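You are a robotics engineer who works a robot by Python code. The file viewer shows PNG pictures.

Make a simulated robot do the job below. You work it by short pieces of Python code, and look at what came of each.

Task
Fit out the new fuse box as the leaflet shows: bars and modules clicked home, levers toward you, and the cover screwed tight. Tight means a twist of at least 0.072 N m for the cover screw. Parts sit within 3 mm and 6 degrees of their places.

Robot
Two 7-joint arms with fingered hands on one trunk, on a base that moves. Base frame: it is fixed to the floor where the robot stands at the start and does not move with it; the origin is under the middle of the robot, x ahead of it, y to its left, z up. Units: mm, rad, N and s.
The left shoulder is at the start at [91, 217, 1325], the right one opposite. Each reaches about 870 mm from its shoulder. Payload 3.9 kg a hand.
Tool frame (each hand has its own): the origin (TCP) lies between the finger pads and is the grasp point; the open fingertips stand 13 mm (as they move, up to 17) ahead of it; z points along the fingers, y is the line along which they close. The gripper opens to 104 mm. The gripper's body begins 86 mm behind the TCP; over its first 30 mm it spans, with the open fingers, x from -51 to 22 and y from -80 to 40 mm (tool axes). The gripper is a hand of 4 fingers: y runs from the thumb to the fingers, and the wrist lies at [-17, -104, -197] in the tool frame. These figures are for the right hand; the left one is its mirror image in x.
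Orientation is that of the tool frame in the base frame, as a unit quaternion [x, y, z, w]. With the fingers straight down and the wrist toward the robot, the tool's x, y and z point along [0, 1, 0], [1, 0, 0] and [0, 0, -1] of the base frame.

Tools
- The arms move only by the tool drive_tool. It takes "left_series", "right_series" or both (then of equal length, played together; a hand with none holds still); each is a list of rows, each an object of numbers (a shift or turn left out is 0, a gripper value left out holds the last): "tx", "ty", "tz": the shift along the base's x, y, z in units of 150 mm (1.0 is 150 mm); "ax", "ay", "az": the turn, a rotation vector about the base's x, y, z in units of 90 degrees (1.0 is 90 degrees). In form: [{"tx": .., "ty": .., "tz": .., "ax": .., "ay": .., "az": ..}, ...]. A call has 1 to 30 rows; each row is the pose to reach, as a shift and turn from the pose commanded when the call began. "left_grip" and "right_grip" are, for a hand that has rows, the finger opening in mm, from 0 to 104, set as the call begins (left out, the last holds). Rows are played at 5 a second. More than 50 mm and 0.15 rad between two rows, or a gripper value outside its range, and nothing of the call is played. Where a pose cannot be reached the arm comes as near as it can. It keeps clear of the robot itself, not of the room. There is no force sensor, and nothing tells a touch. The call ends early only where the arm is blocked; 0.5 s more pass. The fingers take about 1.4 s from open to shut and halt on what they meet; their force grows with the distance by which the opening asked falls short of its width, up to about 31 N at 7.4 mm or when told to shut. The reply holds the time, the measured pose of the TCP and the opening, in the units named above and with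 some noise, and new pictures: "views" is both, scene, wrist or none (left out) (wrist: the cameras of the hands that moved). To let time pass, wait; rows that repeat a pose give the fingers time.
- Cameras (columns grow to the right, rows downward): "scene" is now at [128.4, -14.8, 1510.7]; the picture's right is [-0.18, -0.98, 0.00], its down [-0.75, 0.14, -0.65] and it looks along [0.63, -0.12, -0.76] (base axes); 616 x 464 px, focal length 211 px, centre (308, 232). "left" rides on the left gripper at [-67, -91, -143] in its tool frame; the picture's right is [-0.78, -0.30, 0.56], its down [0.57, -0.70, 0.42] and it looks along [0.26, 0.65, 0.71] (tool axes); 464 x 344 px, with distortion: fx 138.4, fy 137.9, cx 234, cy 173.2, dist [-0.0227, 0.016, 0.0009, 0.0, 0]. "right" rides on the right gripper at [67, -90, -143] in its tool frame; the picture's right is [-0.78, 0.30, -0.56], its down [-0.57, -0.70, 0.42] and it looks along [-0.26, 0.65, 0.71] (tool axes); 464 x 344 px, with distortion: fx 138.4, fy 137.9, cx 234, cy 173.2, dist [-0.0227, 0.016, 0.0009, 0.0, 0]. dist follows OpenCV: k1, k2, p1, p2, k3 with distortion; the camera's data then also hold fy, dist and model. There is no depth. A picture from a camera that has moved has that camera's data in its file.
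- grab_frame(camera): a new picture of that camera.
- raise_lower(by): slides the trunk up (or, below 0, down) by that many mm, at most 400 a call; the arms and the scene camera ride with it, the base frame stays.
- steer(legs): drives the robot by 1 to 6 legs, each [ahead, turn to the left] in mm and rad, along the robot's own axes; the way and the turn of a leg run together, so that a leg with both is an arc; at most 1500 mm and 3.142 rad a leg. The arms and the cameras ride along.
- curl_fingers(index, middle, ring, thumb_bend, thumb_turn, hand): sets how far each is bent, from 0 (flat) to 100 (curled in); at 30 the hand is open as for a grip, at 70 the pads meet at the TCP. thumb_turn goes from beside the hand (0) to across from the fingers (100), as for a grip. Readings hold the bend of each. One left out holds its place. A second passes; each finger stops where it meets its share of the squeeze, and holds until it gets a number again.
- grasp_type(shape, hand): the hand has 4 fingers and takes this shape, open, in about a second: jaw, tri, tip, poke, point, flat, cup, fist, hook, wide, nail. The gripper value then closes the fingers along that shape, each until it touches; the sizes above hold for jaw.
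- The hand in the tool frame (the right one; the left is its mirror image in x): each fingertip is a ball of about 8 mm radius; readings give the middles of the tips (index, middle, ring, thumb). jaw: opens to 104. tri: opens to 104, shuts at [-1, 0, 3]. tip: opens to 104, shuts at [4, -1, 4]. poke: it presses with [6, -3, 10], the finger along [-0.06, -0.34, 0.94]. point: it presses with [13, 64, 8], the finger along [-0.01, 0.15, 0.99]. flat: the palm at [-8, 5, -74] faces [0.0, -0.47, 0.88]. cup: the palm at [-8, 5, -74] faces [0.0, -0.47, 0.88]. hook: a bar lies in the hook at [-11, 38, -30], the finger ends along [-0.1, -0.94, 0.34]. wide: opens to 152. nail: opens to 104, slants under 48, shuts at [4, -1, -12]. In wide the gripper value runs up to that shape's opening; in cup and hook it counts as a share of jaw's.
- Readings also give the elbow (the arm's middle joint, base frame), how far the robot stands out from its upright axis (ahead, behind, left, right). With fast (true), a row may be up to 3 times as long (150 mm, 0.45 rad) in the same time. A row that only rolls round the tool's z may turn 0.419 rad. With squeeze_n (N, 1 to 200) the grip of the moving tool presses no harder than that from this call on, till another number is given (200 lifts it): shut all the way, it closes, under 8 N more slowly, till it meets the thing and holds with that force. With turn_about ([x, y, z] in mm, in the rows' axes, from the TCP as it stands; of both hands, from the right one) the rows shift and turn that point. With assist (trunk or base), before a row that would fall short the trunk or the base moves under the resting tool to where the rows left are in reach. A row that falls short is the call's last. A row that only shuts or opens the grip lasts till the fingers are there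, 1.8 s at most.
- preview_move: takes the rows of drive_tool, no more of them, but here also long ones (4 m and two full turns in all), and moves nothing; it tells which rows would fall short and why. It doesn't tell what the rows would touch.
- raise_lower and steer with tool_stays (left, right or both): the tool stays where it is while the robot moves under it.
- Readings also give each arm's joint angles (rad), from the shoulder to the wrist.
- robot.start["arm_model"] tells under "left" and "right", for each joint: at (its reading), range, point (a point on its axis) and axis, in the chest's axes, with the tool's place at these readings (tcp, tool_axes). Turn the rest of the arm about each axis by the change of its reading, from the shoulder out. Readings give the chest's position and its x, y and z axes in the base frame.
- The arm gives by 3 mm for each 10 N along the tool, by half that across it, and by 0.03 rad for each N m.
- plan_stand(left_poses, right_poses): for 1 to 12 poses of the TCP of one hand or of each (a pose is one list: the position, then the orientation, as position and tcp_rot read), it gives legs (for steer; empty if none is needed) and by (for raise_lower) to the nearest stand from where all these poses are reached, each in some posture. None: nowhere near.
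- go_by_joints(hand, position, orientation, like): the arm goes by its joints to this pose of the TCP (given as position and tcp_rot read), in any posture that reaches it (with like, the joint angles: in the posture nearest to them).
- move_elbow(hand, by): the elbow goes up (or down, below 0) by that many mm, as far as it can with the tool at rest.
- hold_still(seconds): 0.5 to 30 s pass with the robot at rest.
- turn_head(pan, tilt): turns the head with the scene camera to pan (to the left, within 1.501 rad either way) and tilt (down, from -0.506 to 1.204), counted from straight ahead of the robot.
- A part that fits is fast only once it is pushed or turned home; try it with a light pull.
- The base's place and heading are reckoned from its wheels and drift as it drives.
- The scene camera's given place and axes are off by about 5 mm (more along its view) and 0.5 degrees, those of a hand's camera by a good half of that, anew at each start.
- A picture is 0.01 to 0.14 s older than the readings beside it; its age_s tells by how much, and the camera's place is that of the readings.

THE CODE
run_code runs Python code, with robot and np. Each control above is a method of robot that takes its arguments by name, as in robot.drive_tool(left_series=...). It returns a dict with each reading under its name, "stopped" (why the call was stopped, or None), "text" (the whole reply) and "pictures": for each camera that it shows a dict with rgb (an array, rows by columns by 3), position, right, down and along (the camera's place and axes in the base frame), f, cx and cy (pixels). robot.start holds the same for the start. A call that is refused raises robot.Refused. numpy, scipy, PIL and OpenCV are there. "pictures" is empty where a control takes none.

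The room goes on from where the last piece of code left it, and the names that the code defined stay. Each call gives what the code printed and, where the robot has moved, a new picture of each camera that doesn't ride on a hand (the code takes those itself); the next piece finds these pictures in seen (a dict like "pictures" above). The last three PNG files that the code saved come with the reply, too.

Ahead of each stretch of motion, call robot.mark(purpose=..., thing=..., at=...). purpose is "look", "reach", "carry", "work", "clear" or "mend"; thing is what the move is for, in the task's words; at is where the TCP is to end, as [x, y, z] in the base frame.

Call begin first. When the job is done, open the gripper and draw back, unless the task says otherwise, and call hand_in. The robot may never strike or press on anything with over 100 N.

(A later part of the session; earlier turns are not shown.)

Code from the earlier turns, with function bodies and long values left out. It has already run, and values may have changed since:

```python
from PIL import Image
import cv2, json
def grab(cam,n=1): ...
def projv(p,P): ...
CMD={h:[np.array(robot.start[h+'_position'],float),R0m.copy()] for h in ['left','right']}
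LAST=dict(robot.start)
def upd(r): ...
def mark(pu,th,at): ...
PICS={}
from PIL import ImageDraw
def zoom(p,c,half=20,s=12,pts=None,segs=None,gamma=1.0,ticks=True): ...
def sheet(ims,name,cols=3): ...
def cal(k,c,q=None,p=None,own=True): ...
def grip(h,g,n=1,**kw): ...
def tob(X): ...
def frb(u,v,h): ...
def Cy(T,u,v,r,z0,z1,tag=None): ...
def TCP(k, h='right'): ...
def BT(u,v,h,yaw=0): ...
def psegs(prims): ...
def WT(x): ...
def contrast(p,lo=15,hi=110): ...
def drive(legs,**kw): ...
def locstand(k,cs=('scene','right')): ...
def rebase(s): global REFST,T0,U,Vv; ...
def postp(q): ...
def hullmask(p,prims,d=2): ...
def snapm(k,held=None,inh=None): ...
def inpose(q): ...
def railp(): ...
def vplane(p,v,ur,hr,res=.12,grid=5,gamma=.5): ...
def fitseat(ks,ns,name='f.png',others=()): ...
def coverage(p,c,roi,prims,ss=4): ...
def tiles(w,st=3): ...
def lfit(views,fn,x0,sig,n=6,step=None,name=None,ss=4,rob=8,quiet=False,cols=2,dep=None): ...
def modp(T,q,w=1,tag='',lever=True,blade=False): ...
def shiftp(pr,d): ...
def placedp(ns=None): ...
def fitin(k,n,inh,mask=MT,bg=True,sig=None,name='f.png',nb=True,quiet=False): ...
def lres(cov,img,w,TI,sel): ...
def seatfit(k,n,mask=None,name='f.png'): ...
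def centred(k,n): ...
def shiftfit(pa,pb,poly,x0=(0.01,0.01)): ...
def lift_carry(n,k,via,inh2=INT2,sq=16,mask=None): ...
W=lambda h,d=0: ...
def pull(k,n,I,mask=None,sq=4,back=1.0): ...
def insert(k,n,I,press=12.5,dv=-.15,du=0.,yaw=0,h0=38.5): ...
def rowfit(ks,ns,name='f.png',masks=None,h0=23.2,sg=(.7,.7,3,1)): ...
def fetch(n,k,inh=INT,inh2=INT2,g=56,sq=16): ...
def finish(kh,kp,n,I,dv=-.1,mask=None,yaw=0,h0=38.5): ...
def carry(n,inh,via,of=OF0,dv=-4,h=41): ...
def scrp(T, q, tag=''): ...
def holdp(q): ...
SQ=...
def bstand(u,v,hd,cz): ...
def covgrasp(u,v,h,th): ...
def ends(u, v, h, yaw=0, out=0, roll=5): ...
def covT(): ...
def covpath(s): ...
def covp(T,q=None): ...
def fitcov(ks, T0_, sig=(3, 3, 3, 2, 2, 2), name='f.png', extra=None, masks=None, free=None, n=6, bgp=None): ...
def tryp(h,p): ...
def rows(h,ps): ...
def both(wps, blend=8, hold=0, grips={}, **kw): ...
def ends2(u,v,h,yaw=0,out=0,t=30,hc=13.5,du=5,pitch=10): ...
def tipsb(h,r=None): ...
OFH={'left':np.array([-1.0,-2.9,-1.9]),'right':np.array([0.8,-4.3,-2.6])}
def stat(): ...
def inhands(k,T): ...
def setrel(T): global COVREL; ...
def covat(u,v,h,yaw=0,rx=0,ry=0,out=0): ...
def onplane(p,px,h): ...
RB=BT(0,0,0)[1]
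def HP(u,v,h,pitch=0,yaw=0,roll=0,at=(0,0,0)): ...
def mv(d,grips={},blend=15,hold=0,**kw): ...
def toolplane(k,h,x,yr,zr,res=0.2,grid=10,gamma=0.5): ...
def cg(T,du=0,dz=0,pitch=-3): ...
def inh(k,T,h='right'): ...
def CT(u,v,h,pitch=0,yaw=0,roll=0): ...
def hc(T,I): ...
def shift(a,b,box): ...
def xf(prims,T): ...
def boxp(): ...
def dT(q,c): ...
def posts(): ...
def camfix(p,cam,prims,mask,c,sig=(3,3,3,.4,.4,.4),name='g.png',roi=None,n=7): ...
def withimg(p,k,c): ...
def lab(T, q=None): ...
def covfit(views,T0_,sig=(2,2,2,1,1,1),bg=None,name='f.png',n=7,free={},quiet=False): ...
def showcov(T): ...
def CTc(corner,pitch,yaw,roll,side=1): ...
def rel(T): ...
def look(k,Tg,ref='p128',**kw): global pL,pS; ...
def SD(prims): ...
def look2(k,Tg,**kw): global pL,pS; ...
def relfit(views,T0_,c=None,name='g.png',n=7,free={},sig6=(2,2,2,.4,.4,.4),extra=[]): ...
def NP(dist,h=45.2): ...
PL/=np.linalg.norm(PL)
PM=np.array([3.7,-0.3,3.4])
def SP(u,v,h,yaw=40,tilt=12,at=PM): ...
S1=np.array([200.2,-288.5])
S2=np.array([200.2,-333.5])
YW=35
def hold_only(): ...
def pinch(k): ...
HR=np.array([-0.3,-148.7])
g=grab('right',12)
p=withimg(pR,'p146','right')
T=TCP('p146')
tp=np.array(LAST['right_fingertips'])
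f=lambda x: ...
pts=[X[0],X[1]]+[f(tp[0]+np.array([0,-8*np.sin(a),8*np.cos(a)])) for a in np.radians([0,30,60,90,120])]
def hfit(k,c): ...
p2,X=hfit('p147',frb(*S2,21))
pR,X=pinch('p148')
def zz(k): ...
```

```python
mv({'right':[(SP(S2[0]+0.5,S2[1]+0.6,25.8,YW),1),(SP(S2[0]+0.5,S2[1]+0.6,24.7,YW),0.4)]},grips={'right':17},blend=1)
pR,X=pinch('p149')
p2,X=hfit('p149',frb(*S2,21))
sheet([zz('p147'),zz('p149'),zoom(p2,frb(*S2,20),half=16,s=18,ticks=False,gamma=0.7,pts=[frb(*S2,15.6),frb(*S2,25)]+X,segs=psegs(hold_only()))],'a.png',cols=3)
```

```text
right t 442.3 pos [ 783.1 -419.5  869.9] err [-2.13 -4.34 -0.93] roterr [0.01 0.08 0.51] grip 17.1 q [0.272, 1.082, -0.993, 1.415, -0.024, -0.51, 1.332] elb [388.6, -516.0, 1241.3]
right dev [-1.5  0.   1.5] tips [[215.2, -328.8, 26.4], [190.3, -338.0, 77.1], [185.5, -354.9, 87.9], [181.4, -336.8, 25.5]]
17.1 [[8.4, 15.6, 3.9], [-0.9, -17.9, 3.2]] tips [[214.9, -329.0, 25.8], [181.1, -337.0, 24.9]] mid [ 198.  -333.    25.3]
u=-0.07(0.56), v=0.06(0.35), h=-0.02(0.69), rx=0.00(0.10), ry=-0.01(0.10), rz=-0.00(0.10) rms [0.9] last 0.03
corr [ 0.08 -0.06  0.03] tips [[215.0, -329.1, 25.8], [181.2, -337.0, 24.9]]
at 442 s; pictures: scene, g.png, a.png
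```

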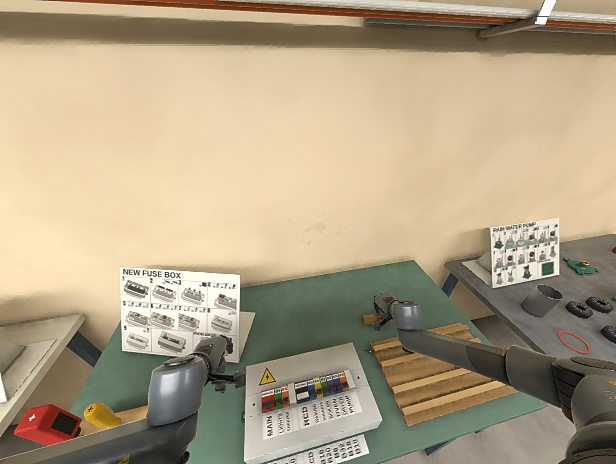

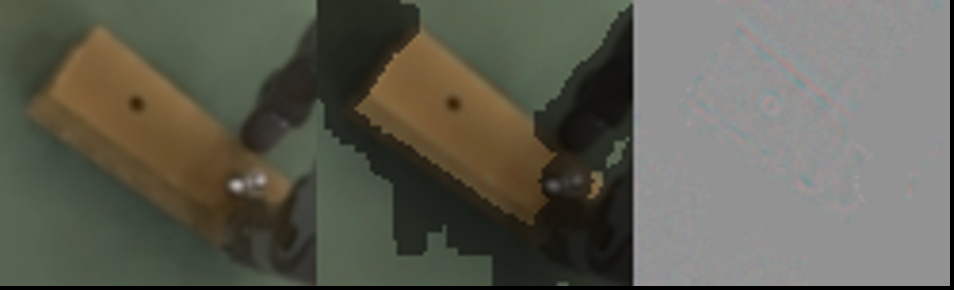

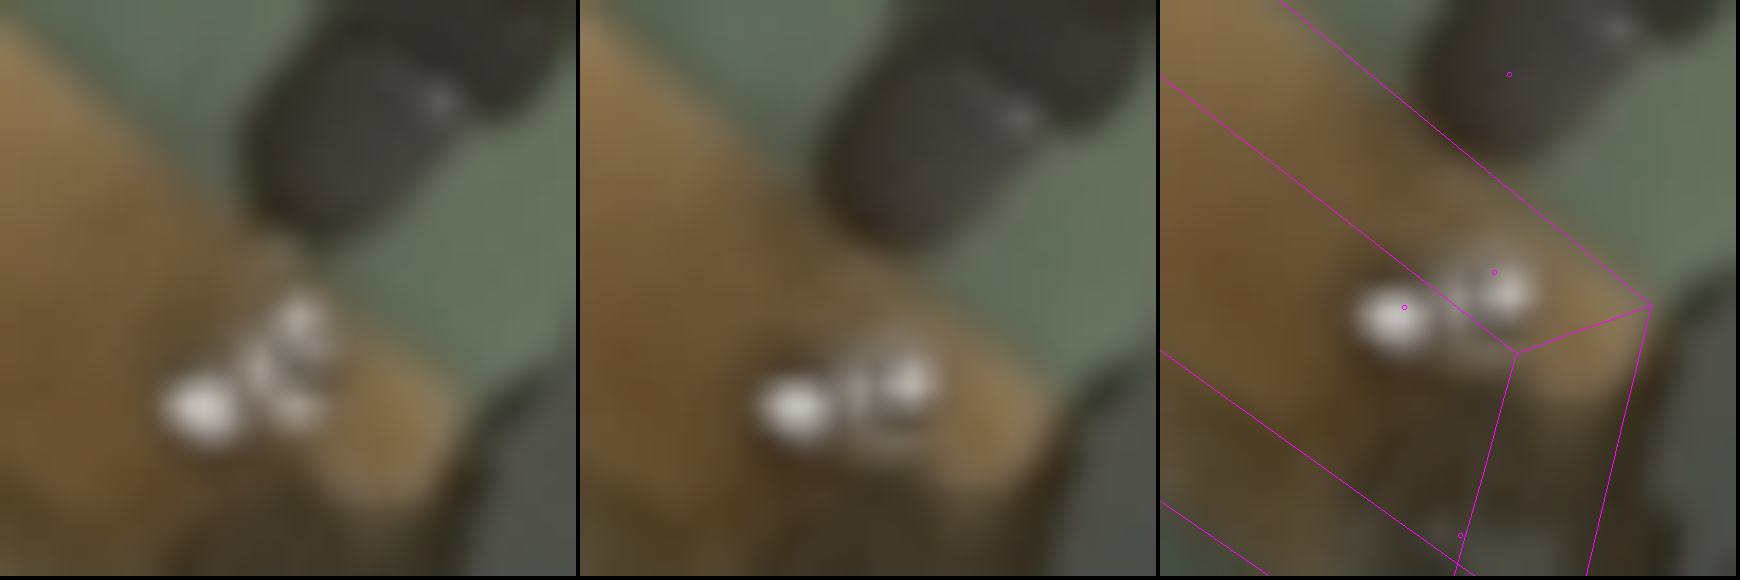

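```python
grip('right',0,5,squeeze_n=6)
pR,X=pinch('p150'); print(LAST['right_bend'])
if LAST['right_grip_width']<6.5:
    P,A=CMD['right']; mv({'right':[((P+OFH['right']+np.array([0,0,8.]),A),3)]},blend=1)
    pR,X=pinch('p151')
    import time; time.sleep(2.0)
    PICS['p151b']={'right':grab('right',4)}
    sheet([zz('p150'),zz('p151'),zz('p151b')],'a.png',cols=3)
else: sheet([zz('p149'),zz('p150')],'a.png',cols=3)
```

```text
right t 443.8 pos [ 783.5 -419.   870.1] err [-1.73 -3.84 -0.73] roterr [-0.06 -0.01  0.43] grip 7.9 q [0.272, 1.08, -0.991, 1.415, -0.023, -0.511, 1.332] elb [388.6, -516.0, 1241.3]
7.9 [[8.3, 12.0, 4.9], [0.5, -14.4, 2.7]] tips [[212.2, -328.6, 24.6], [185.3, -335.0, 25.6]] mid [ 198.8 -331.8   25.1]
[66.0, 97.0, 99.0, 67.0, 100.0]
at 444 s; pictures: scene, a.png
```

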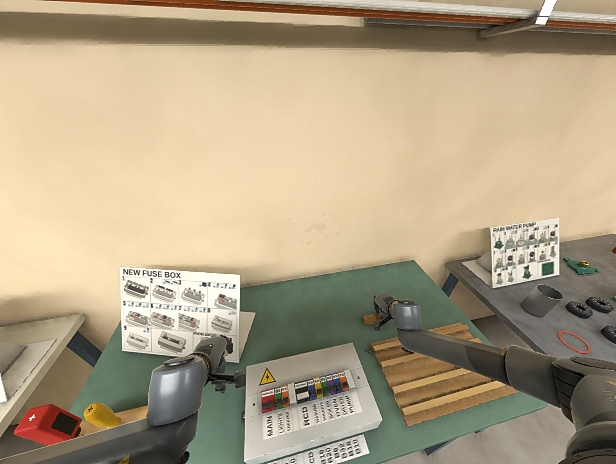

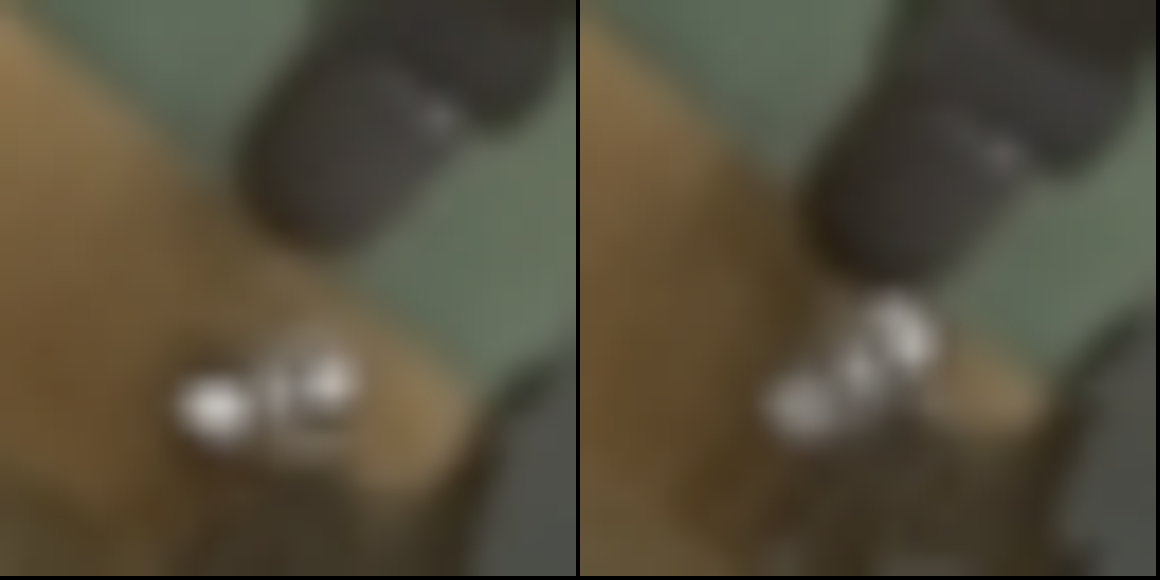

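```python
def zt(k,cam='right',s=18,half=18,c=(226,196)):
    p=cal(k,cam); T=TCP(k); tp=np.array(PICS[k]['read']['right_fingertips'])
    a=p['rgb'].astype(float); q=dict(p); q['rgb']=(255*np.clip((a-12)/110,0,1)**0.7).astype(np.uint8)
    im=zoom(q,c,half=half,s=s,ticks=False); dr=ImageDraw.Draw(im)
    for i,r in ((0,7.2),(3,9.0)):
        X=T[0]+T[1]@tp[i]; uv=projv(p,X)[0]; R=r*138.4/np.linalg.norm(X-p['position'])*s
        x=(uv[0]-(c[0]-half))*s; y=(uv[1]-(c[1]-half))*s; dr.ellipse([x-R,y-R,x+R,y+R],outline=(255,0,255))
    dr.text((4,4),k+' %.1f'%PICS[k]['read']['right_grip_width'],fill=(255,255,0)); return im
sheet([zt(k) for k in ('p139','p141','p142','p149','p150','p148')],'a.png',cols=3)
```

```text
at 444 s; pictures: a.png
```

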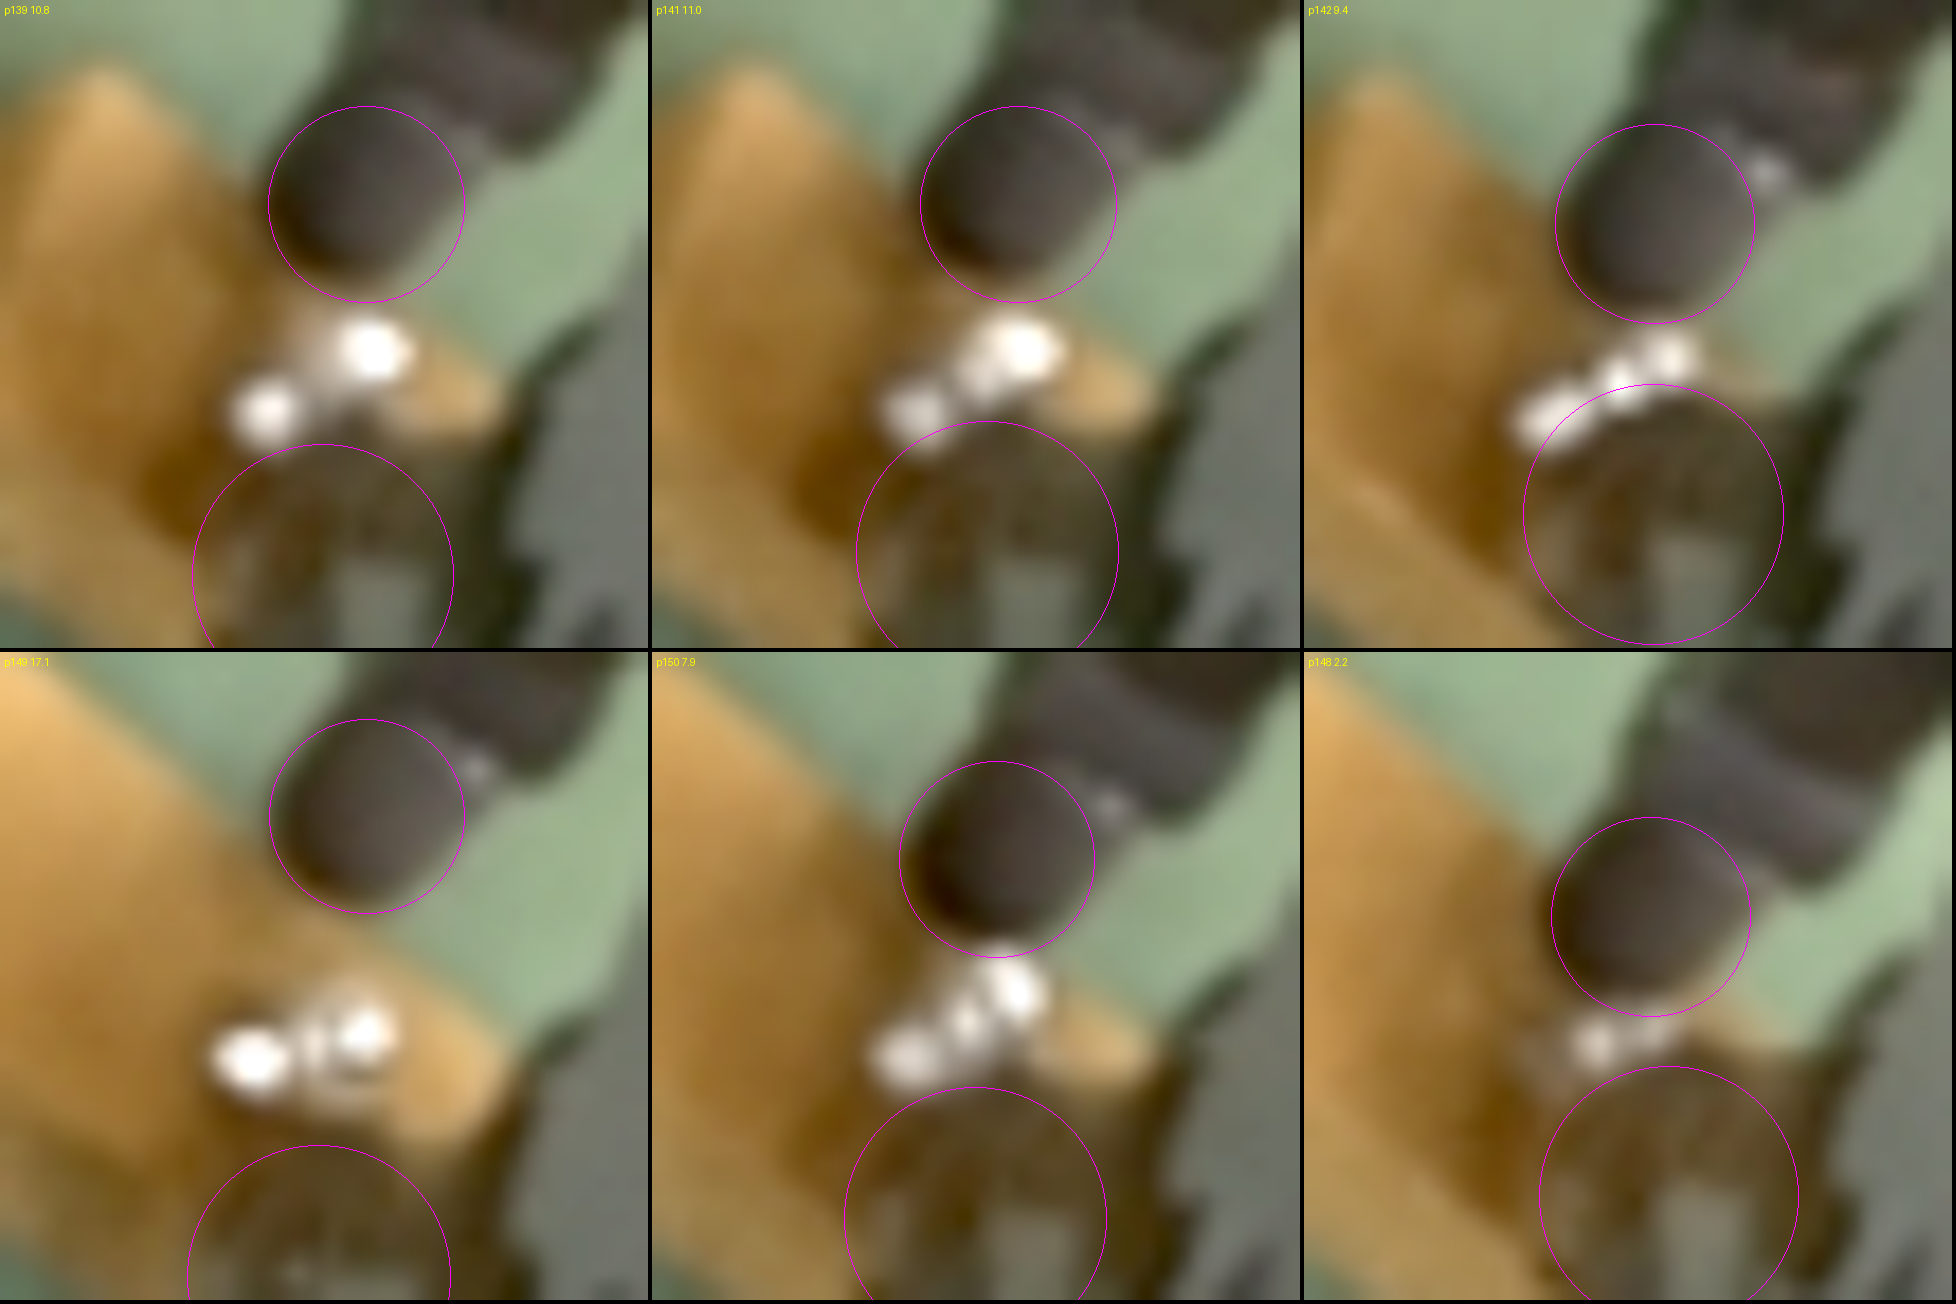

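```python
mark('mend','cover screw',SP(*S2,25,YW)[0])
upd(robot.grasp_type(shape='nail',hand='right'))
PN=np.array([4.4,-1.0,-12.2])
def NPp(u,v,h,yaw=YW,tilt=12): return SP(u,v,h,yaw,tilt,at=PN)
grip('right',18,5)
mv({'right':[(NPp(S2[0]+0.3,S2[1],25.3),4)]},blend=1)
pR,X=pinch('p152')
p2,X=hfit('p152',frb(*S2,21))
sheet([zt('p152',c=(236,190),half=24,s=18),zoom(p2,frb(*S2,20),half=24,s=18,ticks=False,gamma=0.7,pts=[frb(*S2,15.6),frb(*S2,25)]+X,segs=psegs(hold_only()))],'a.png',cols=2)
```

```text
right t 447.8 pos [ 783.2 -419.4  869.8] err [-2.03 -4.24 -1.03] roterr [0.01 0.08 0.51] grip 17.5 q [0.272, 1.08, -0.993, 1.414, -0.023, -0.51, 1.33] elb [388.6, -516.0, 1241.3]
right t 448.8 pos [ 784.7 -424.   854.8] err [-2.87 -4.79 -1.58] roterr [0.01 0.08 0.51] grip 17.5 q [0.271, 1.038, -0.986, 1.346, -0.051, -0.476, 1.333] elb [386.0, -504.8, 1231.1]
right dev [-2.3 -0.3  0.8] tips [[215.0, -330.0, 27.2], [192.6, -342.7, 62.2], [187.1, -359.9, 73.2], [181.5, -336.1, 26.0]]
17.5 [[8.8, 15.8, -12.4], [1.4, -17.5, -13.2]] tips [[215.2, -330.0, 27.1], [181.6, -336.1, 25.9]] mid [ 198.4 -333.1   26.5]
u=-0.49(0.60), v=-0.66(0.32), h=-0.12(0.69), rx=-0.00(0.10), ry=-0.00(0.10), rz=0.01(0.10) rms [0.9] last 0.06
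corr [0.5  0.67 0.13] tips [[215.7, -329.4, 27.2], [182.1, -335.4, 26.1]]
at 449 s; pictures: scene, g.png, a.png
```

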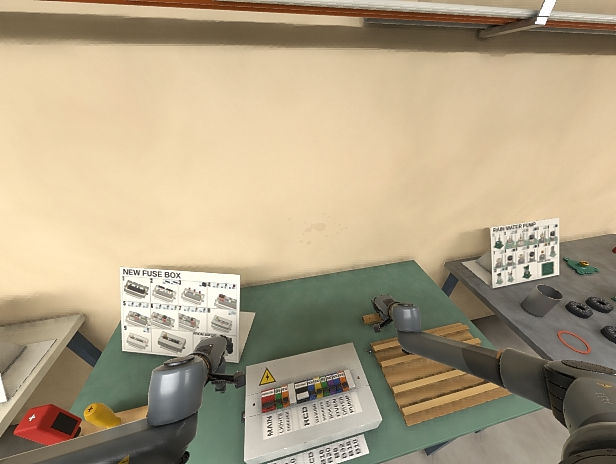

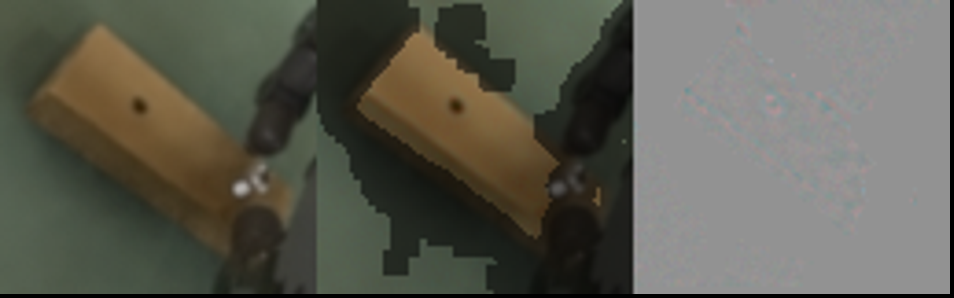

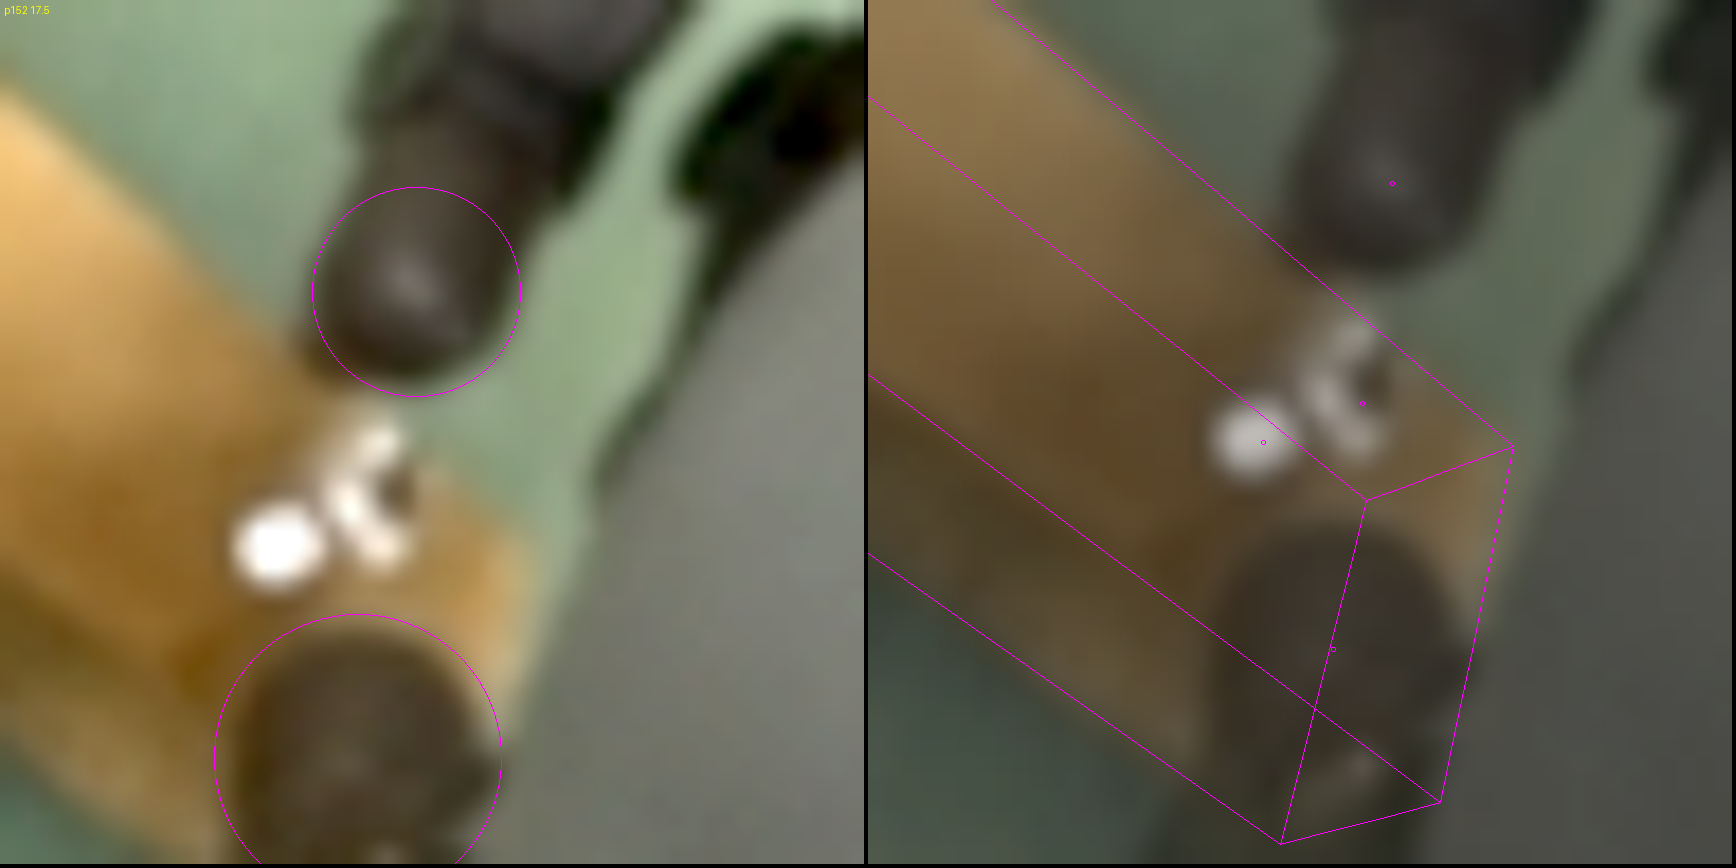

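```python
import inspect
print({k:v for k,v in LAST.items() if k not in('text','arm_model','pictures')})
p,X=pinch('p153')
a=zt('p153',c=(236,190),s=14,half=30)
b=Image.fromarray(PICS['p153']['right']['rgb'].astype(np.uint8)).resize((928,688))
sheet([a,b]).save('a.png') if False else None
W=Image.new('RGB',(a.width+b.width,max(a.height,b.height))); W.paste(a,(0,0)); W.paste(b,(a.width,0)); W.save('a.png')
print(PN,PM,PL)
```

```text
{'stopped': None, 'time_s': 448.8, 'left_position': [580.8, 102.4, 1020.7], 'left_tcp_rot': [0.665, 0.747, 0.001, 0.0], 'left_grip_width': 71.8, 'left_shape': 'jaw', 'left_bend': [43.0, 43.0, 43.0, 42.0, 99.0], 'left_fingertips': [[-10.4, 43.5, 3.4], [11.0, 42.3, 4.1], [33.2, 42.1, 1.0], [0.5, -43.7, 3.0]], 'left_joint angles': [0.714, 1.164, -1.452, 2.354, 0.157, -1.243, 1.635], 'left_elbow': [320.2, 405.2, 1301.5], 'right_position': [784.7, -424.0, 854.8], 'right_tcp_rot': [0.677, 0.728, -0.027, 0.102], 'right_grip_width': 17.5, 'right_shape': 'nail', 'right_bend': [72.0, 93.0, 95.0, 50.0, 100.0], 'right_fingertips': [[8.8, 15.8, -12.4], [-11.2, -2.7, -46.3], [-30.4, -6.5, -54.3], [1.4, -17.5, -13.2]], 'right_joint angles': [0.271, 1.038, -0.986, 1.346, -0.051, -0.476, 1.333], 'right_elbow': [386.0, -504.8, 1231.1], 'trunk travel left (down, up)': [-838.0, 102.0], 'robot x, y, heading': [167.8, -78.4, 0.145], 'stands out': [617.0, 238.0, 528.0, 526.0], 'chest position': [166.1, -82.2, 1385.5], 'chest axes': [[0.9889, 0.1487, 0.0], [-0.1487, 0.9889, 0.0], [0.0001, 0.0, 1.0]], 'head pan, tilt': [-0.251, 0.599], "right joints allow a turn about the tool's z of": [2.269, -1.571], "left joints allow a turn about the tool's z of": [1.222, -1.396]}
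17.5 [[8.8, 15.8, -12.4], [1.4, -17.5, -13.2]] tips [[215.2, -330.0, 27.1], [181.6, -336.1, 25.9]] mid [ 198.4 -333.1   26.5]
[  4.4  -1.  -12.2] [ 3.7 -0.3  3.4] [0.33 0.94 0.04]
at 449 s; pictures: a.png
```

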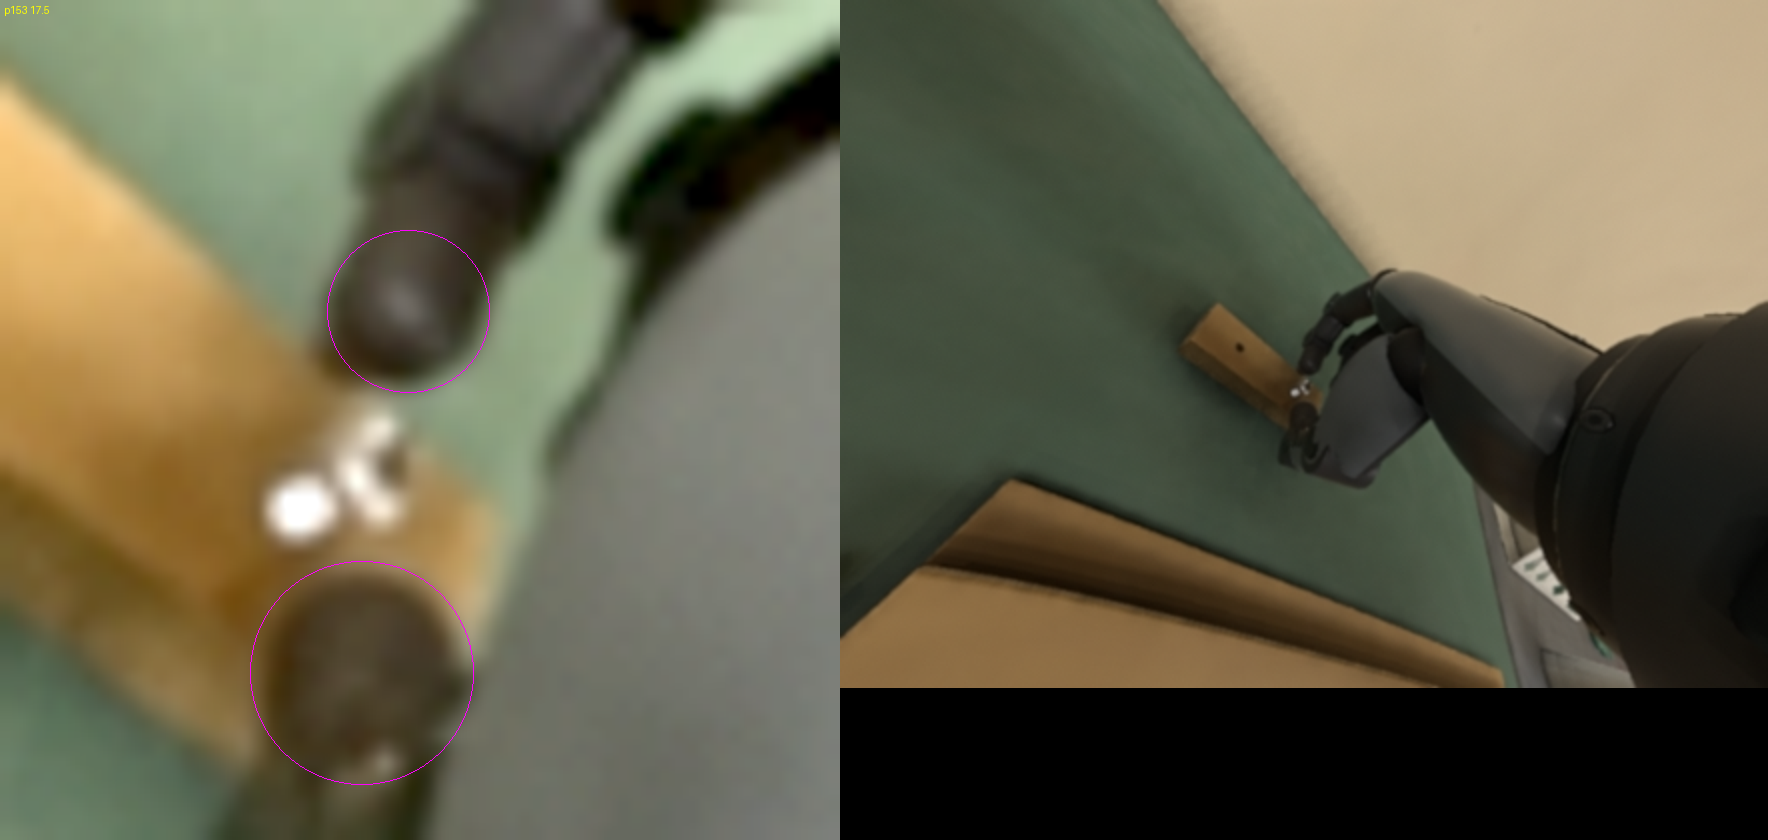

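```python
mark('reach','second cover screw',NPp(S2[0]+1.6,S2[1]-0.3,24.2)[0])
mv({'right':[(NPp(S2[0]+1.6,S2[1]-0.3,24.2),2)]})
r=grip('right',0,5,squeeze_n=6)
p,X=pinch('p154')
W=sheet([zt('p153',c=(236,190),s=16,half=24),zt('p154',c=(236,190),s=16,half=24)])
print(type(W))
```

```text
right t 449.6 pos [ 787.7 -423.2  853.2] err [-1.2  -3.84 -2.08] roterr [0.09 0.16 0.51] grip 18.6 q [0.278, 1.033, -0.988, 1.333, -0.045, -0.471, 1.328] elb [387.4, -506.0, 1229.3]
right dev [-0.6  0.4  0.3] tips [[218.1, -329.6, 25.6], [195.7, -342.3, 60.6], [190.3, -359.5, 71.6], [184.1, -337.4, 24.4]]
right t 451.9 pos [ 788.1 -423.1  852.8] err [-0.8  -3.74 -2.48] roterr [ 0.01 -0.08  0.52] grip 3.4 q [0.276, 1.031, -0.988, 1.333, -0.047, -0.471, 1.328] elb [387.9, -506.0, 1226.0]
3.4 [[8.1, 6.9, -11.8], [0.2, -12.2, -13.6]] tips [[209.1, -330.3, 24.2], [189.6, -337.2, 25.5]] mid [ 199.4 -333.7   24.9]
Traceback (most recent call last):
  File "code246", line 6, in <module>
    W=sheet([zt('p153',c=(236,190),s=16,half=24),zt('p154',c=(236,190),s=16,half=24)])
TypeError: sheet() missing 1 required positional argument: 'name'
at 452 s; pictures: scene
```

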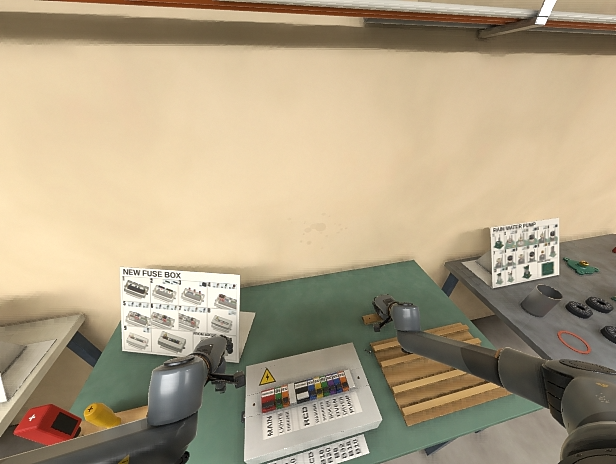

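```python
sheet([zt('p153',c=(236,190),s=18,half=24),zt('p154',c=(236,190),s=18,half=24)],'a.png')
print(LAST['right_bend'])
```

```text
[75.0, 99.0, 100.0, 50.0, 100.0]
at 452 s; pictures: a.png
```

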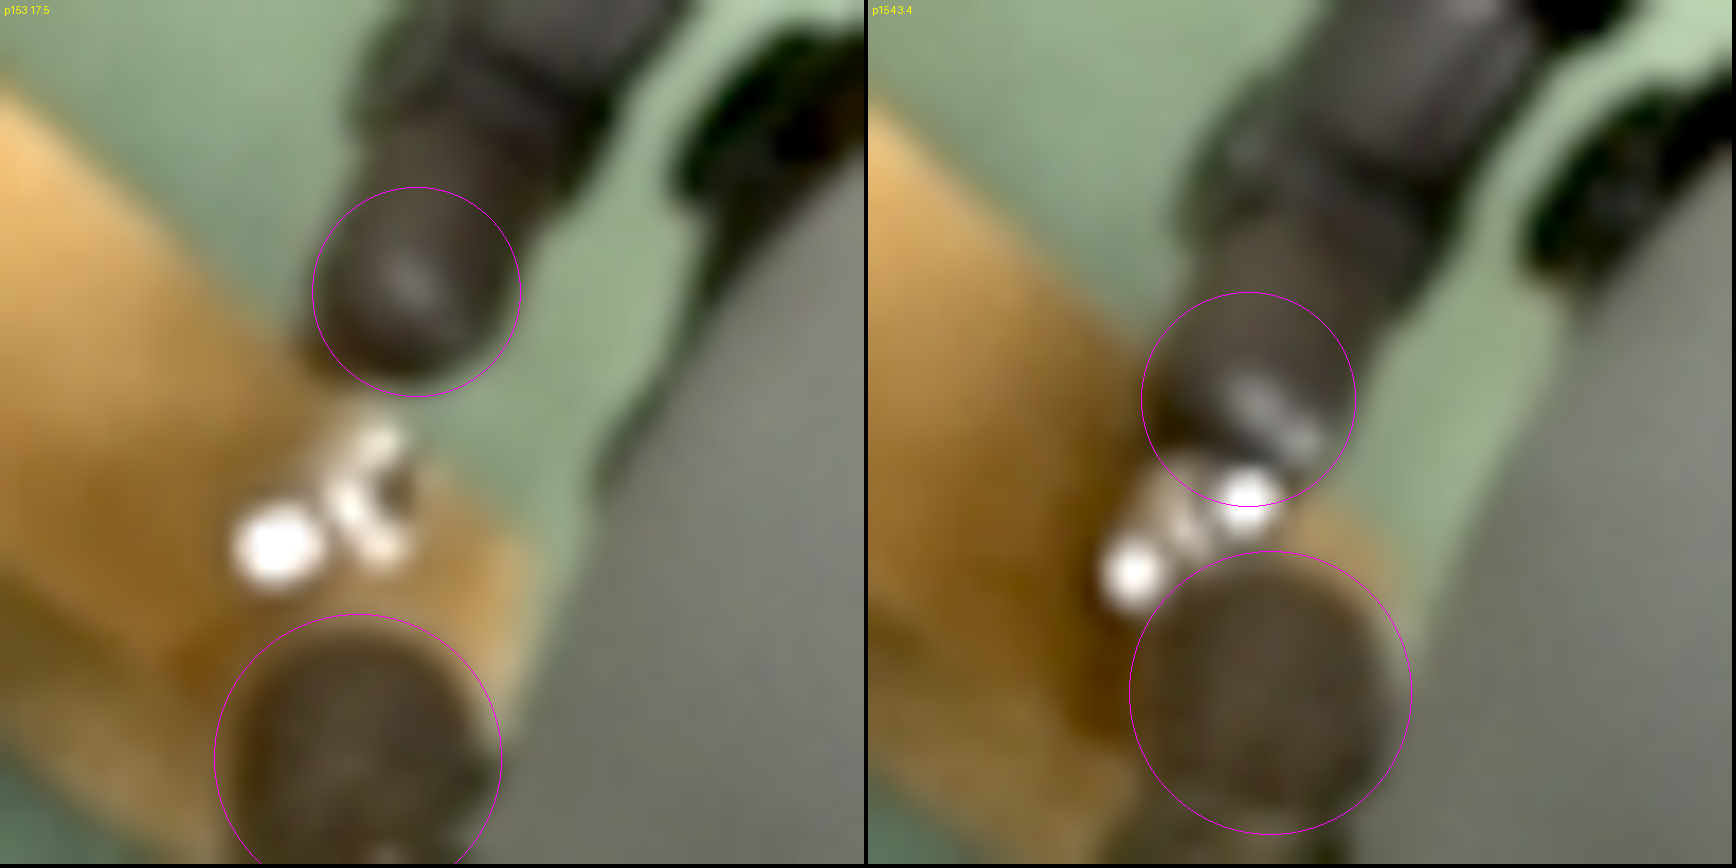

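```python
mark('carry','second cover screw',NPp(HR[0],HR[1],100)[0])
mv({'right':[(NPp(S2[0]+1.6,S2[1]-0.3,31.2),3.5)]})
p,X=pinch('p155')
sheet([zt('p154',c=(236,190),s=18,half=24),zt('p155',c=(236,190),s=18,half=24)],'a.png')
print(LAST['right_bend'])
```

```text
right t 452.8 pos [ 787.5 -422.6  859.3] err [-1.4  -3.24 -2.98] roterr [ 0.01 -0.08  0.52] grip 3.4 q [0.276, 1.051, -0.988, 1.361, -0.033, -0.483, 1.323] elb [387.7, -511.7, 1231.8]
right dev [-0.7  1.  -0.6] tips [[209.1, -329.5, 30.3], [194.4, -340.2, 72.8], [190.2, -357.1, 83.8], [189.1, -336.2, 31.5]]
3.4 [[8.1, 6.9, -11.8], [0.3, -12.7, -13.5]] tips [[208.4, -329.7, 30.3], [188.4, -336.4, 31.4]] mid [ 198.4 -333.1   30.9]
[75.0, 97.0, 99.0, 50.0, 100.0]
at 453 s; pictures: scene, a.png
```

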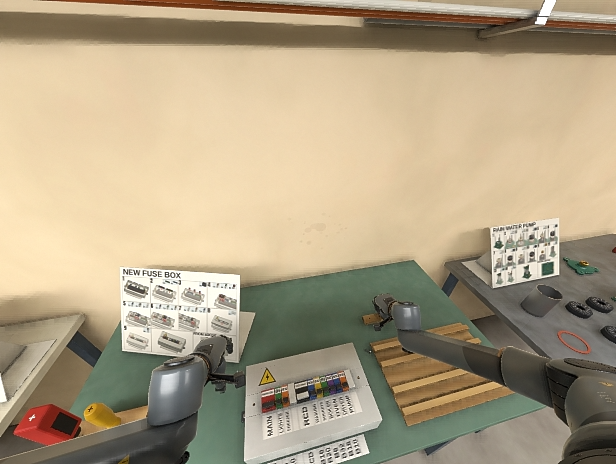

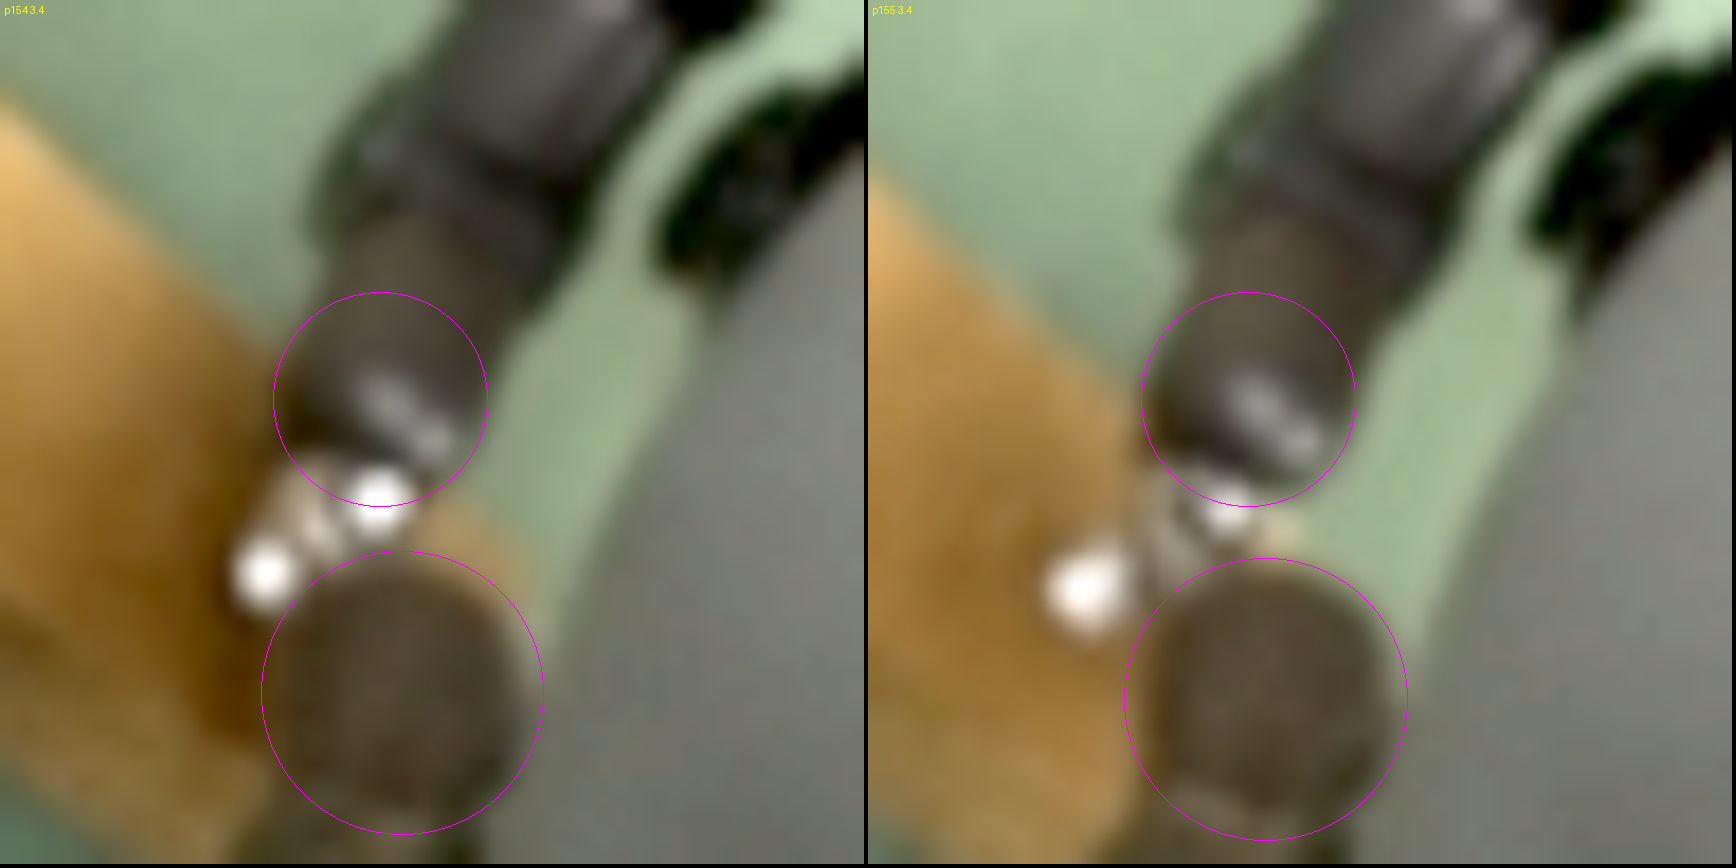

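```python
mv({'right':[(NPp(S2[0]+1.6,S2[1]-0.3,35.5),3)]})
p,X=pinch('p156')
upd(robot.hold_still(seconds=2.5))
p,X=pinch('p157')
sheet([zt(k,c=(232,192),s=13,half=24) for k in ('p155','p156','p157')],'a.png')
```

```text
right t 453.9 pos [ 787.3 -424.4  864.7] err [-1.6  -5.04 -1.88] roterr [ 0.01 -0.08  0.52] grip 3.7 q [0.291, 1.073, -1.012, 1.381, -0.028, -0.489, 1.346] elb [390.4, -513.2, 1236.6]
right dev [-1.1 -0.7  0.5] tips [[207.9, -331.3, 35.7], [194.0, -341.9, 78.2], [189.8, -358.8, 89.2], [188.7, -338.0, 36.9]]
3.7 [[8.0, 6.1, -11.8], [0.3, -12.7, -13.5]] tips [[207.8, -331.0, 35.3], [188.6, -337.6, 36.5]] mid [ 198.2 -334.3   35.9]
1.8 [[8.3, 6.2, -11.2], [-0.3, -12.1, -13.6]] tips [[208.0, -330.6, 34.6], [189.2, -338.1, 36.7]] mid [ 198.6 -334.3   35.6]
at 456 s; pictures: scene, a.png
```

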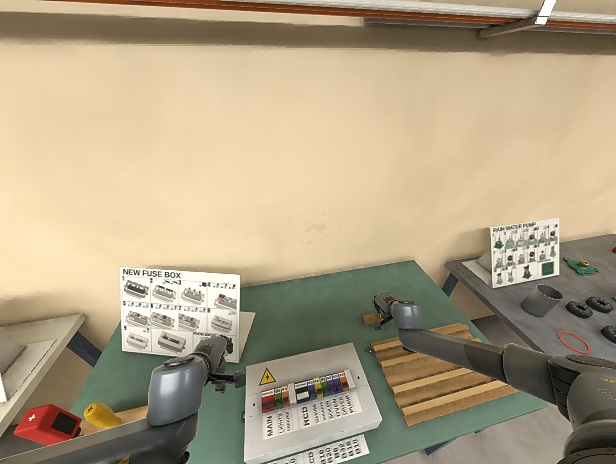

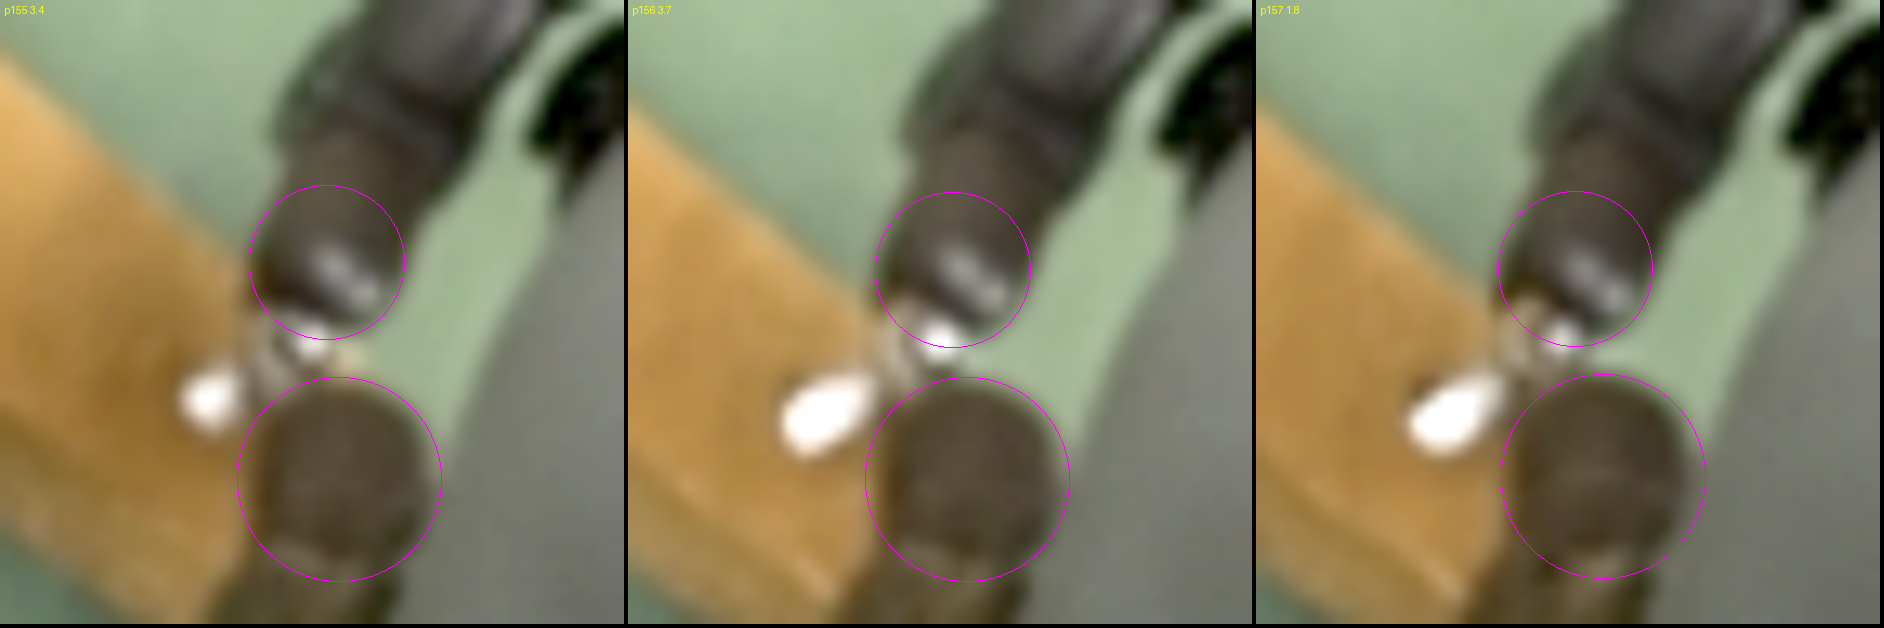

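```python
upd(robot.hold_still(seconds=5))
p,X=pinch('p158')
sheet([zt(k,c=(232,192),s=20,half=15) for k in ('p156','p157','p158')],'a.png')
```

```text
0.0 [[7.5, 1.5, -13.3], [1.0, -9.2, -14.4]] tips [[203.0, -331.0, 36.4], [192.0, -336.8, 37.6]] mid [ 197.5 -333.9   37. ]
at 461 s; pictures: scene, a.png
```

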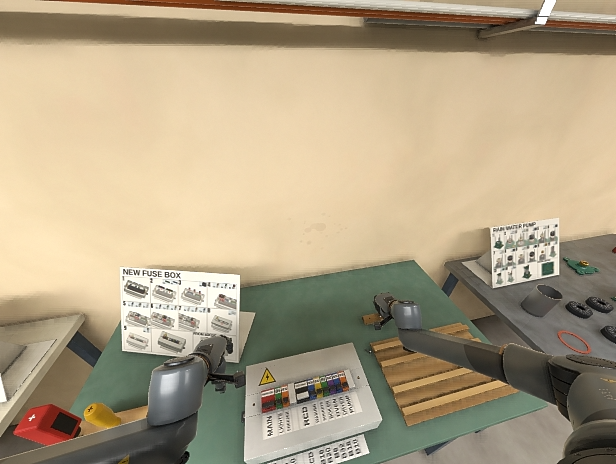

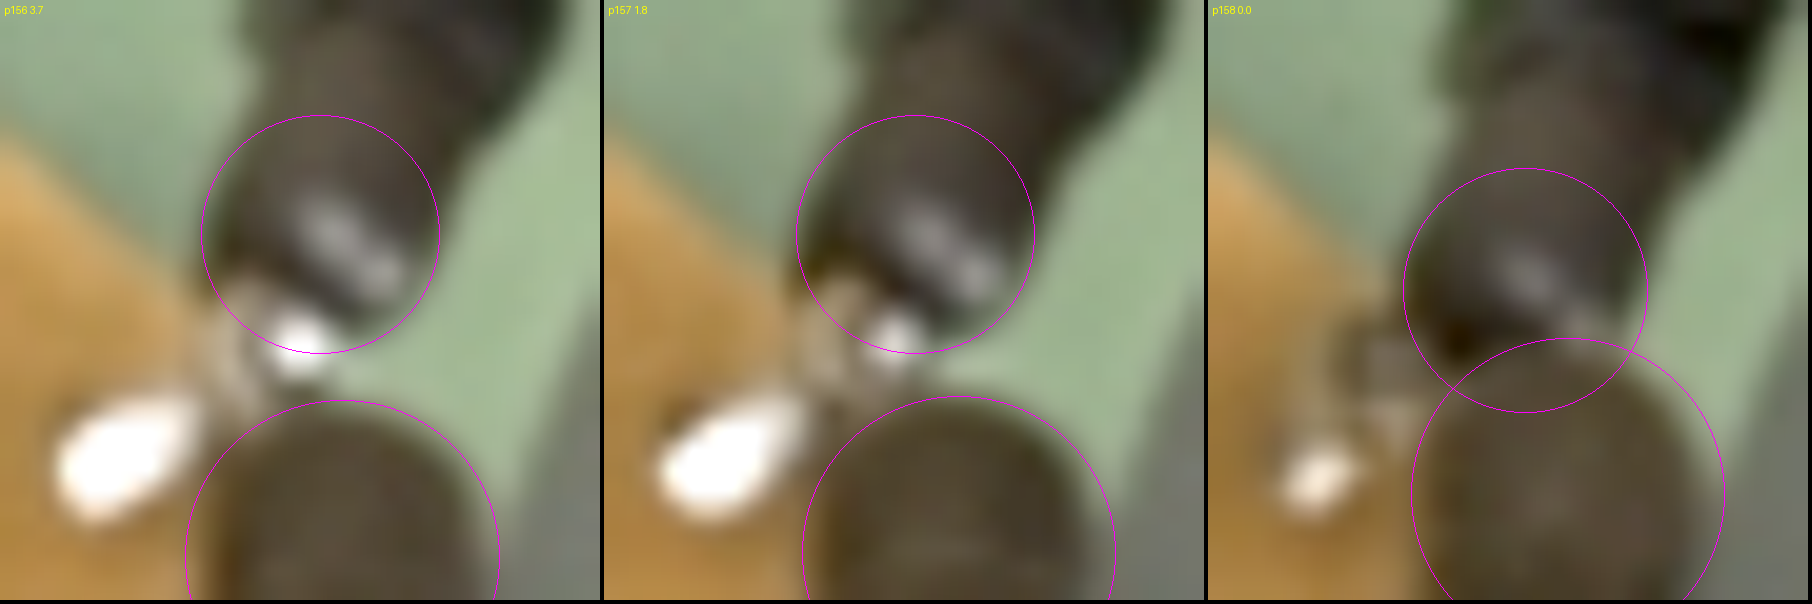

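```python
p=cal('p158','right')
for h in (15.6,22,25,30,33): print(h,projv(p,frb(*S2,h))[0].round(1))
print('S1',projv(p,frb(*S1,15.6))[0].round(1))
def zm(k,c=(222,192),half=36,s=12):
    p=cal(k,'right'); im=zoom(p,c,half=half,s=s,ticks=True); dr=ImageDraw.Draw(im)
    for X in (frb(*S2,15.6),frb(*S2,25),frb(*S1,15.6)):
        uv=projv(p,X)[0]; x=(uv[0]-(c[0]-half))*s; y=(uv[1]-(c[1]-half))*s; dr.ellipse([x-3,y-3,x+3,y+3],outline=(255,0,0))
    return im
sheet([zm('p157'),zm('p158')],'a.png')
```

```text
15.6 [221.9 199.4]
22 [225.3 198. ]
25 [227.  197.3]
30 [229.9 196.2]
33 [231.7 195.5]
S1 [193.8 177.5]
at 461 s; pictures: a.png
```

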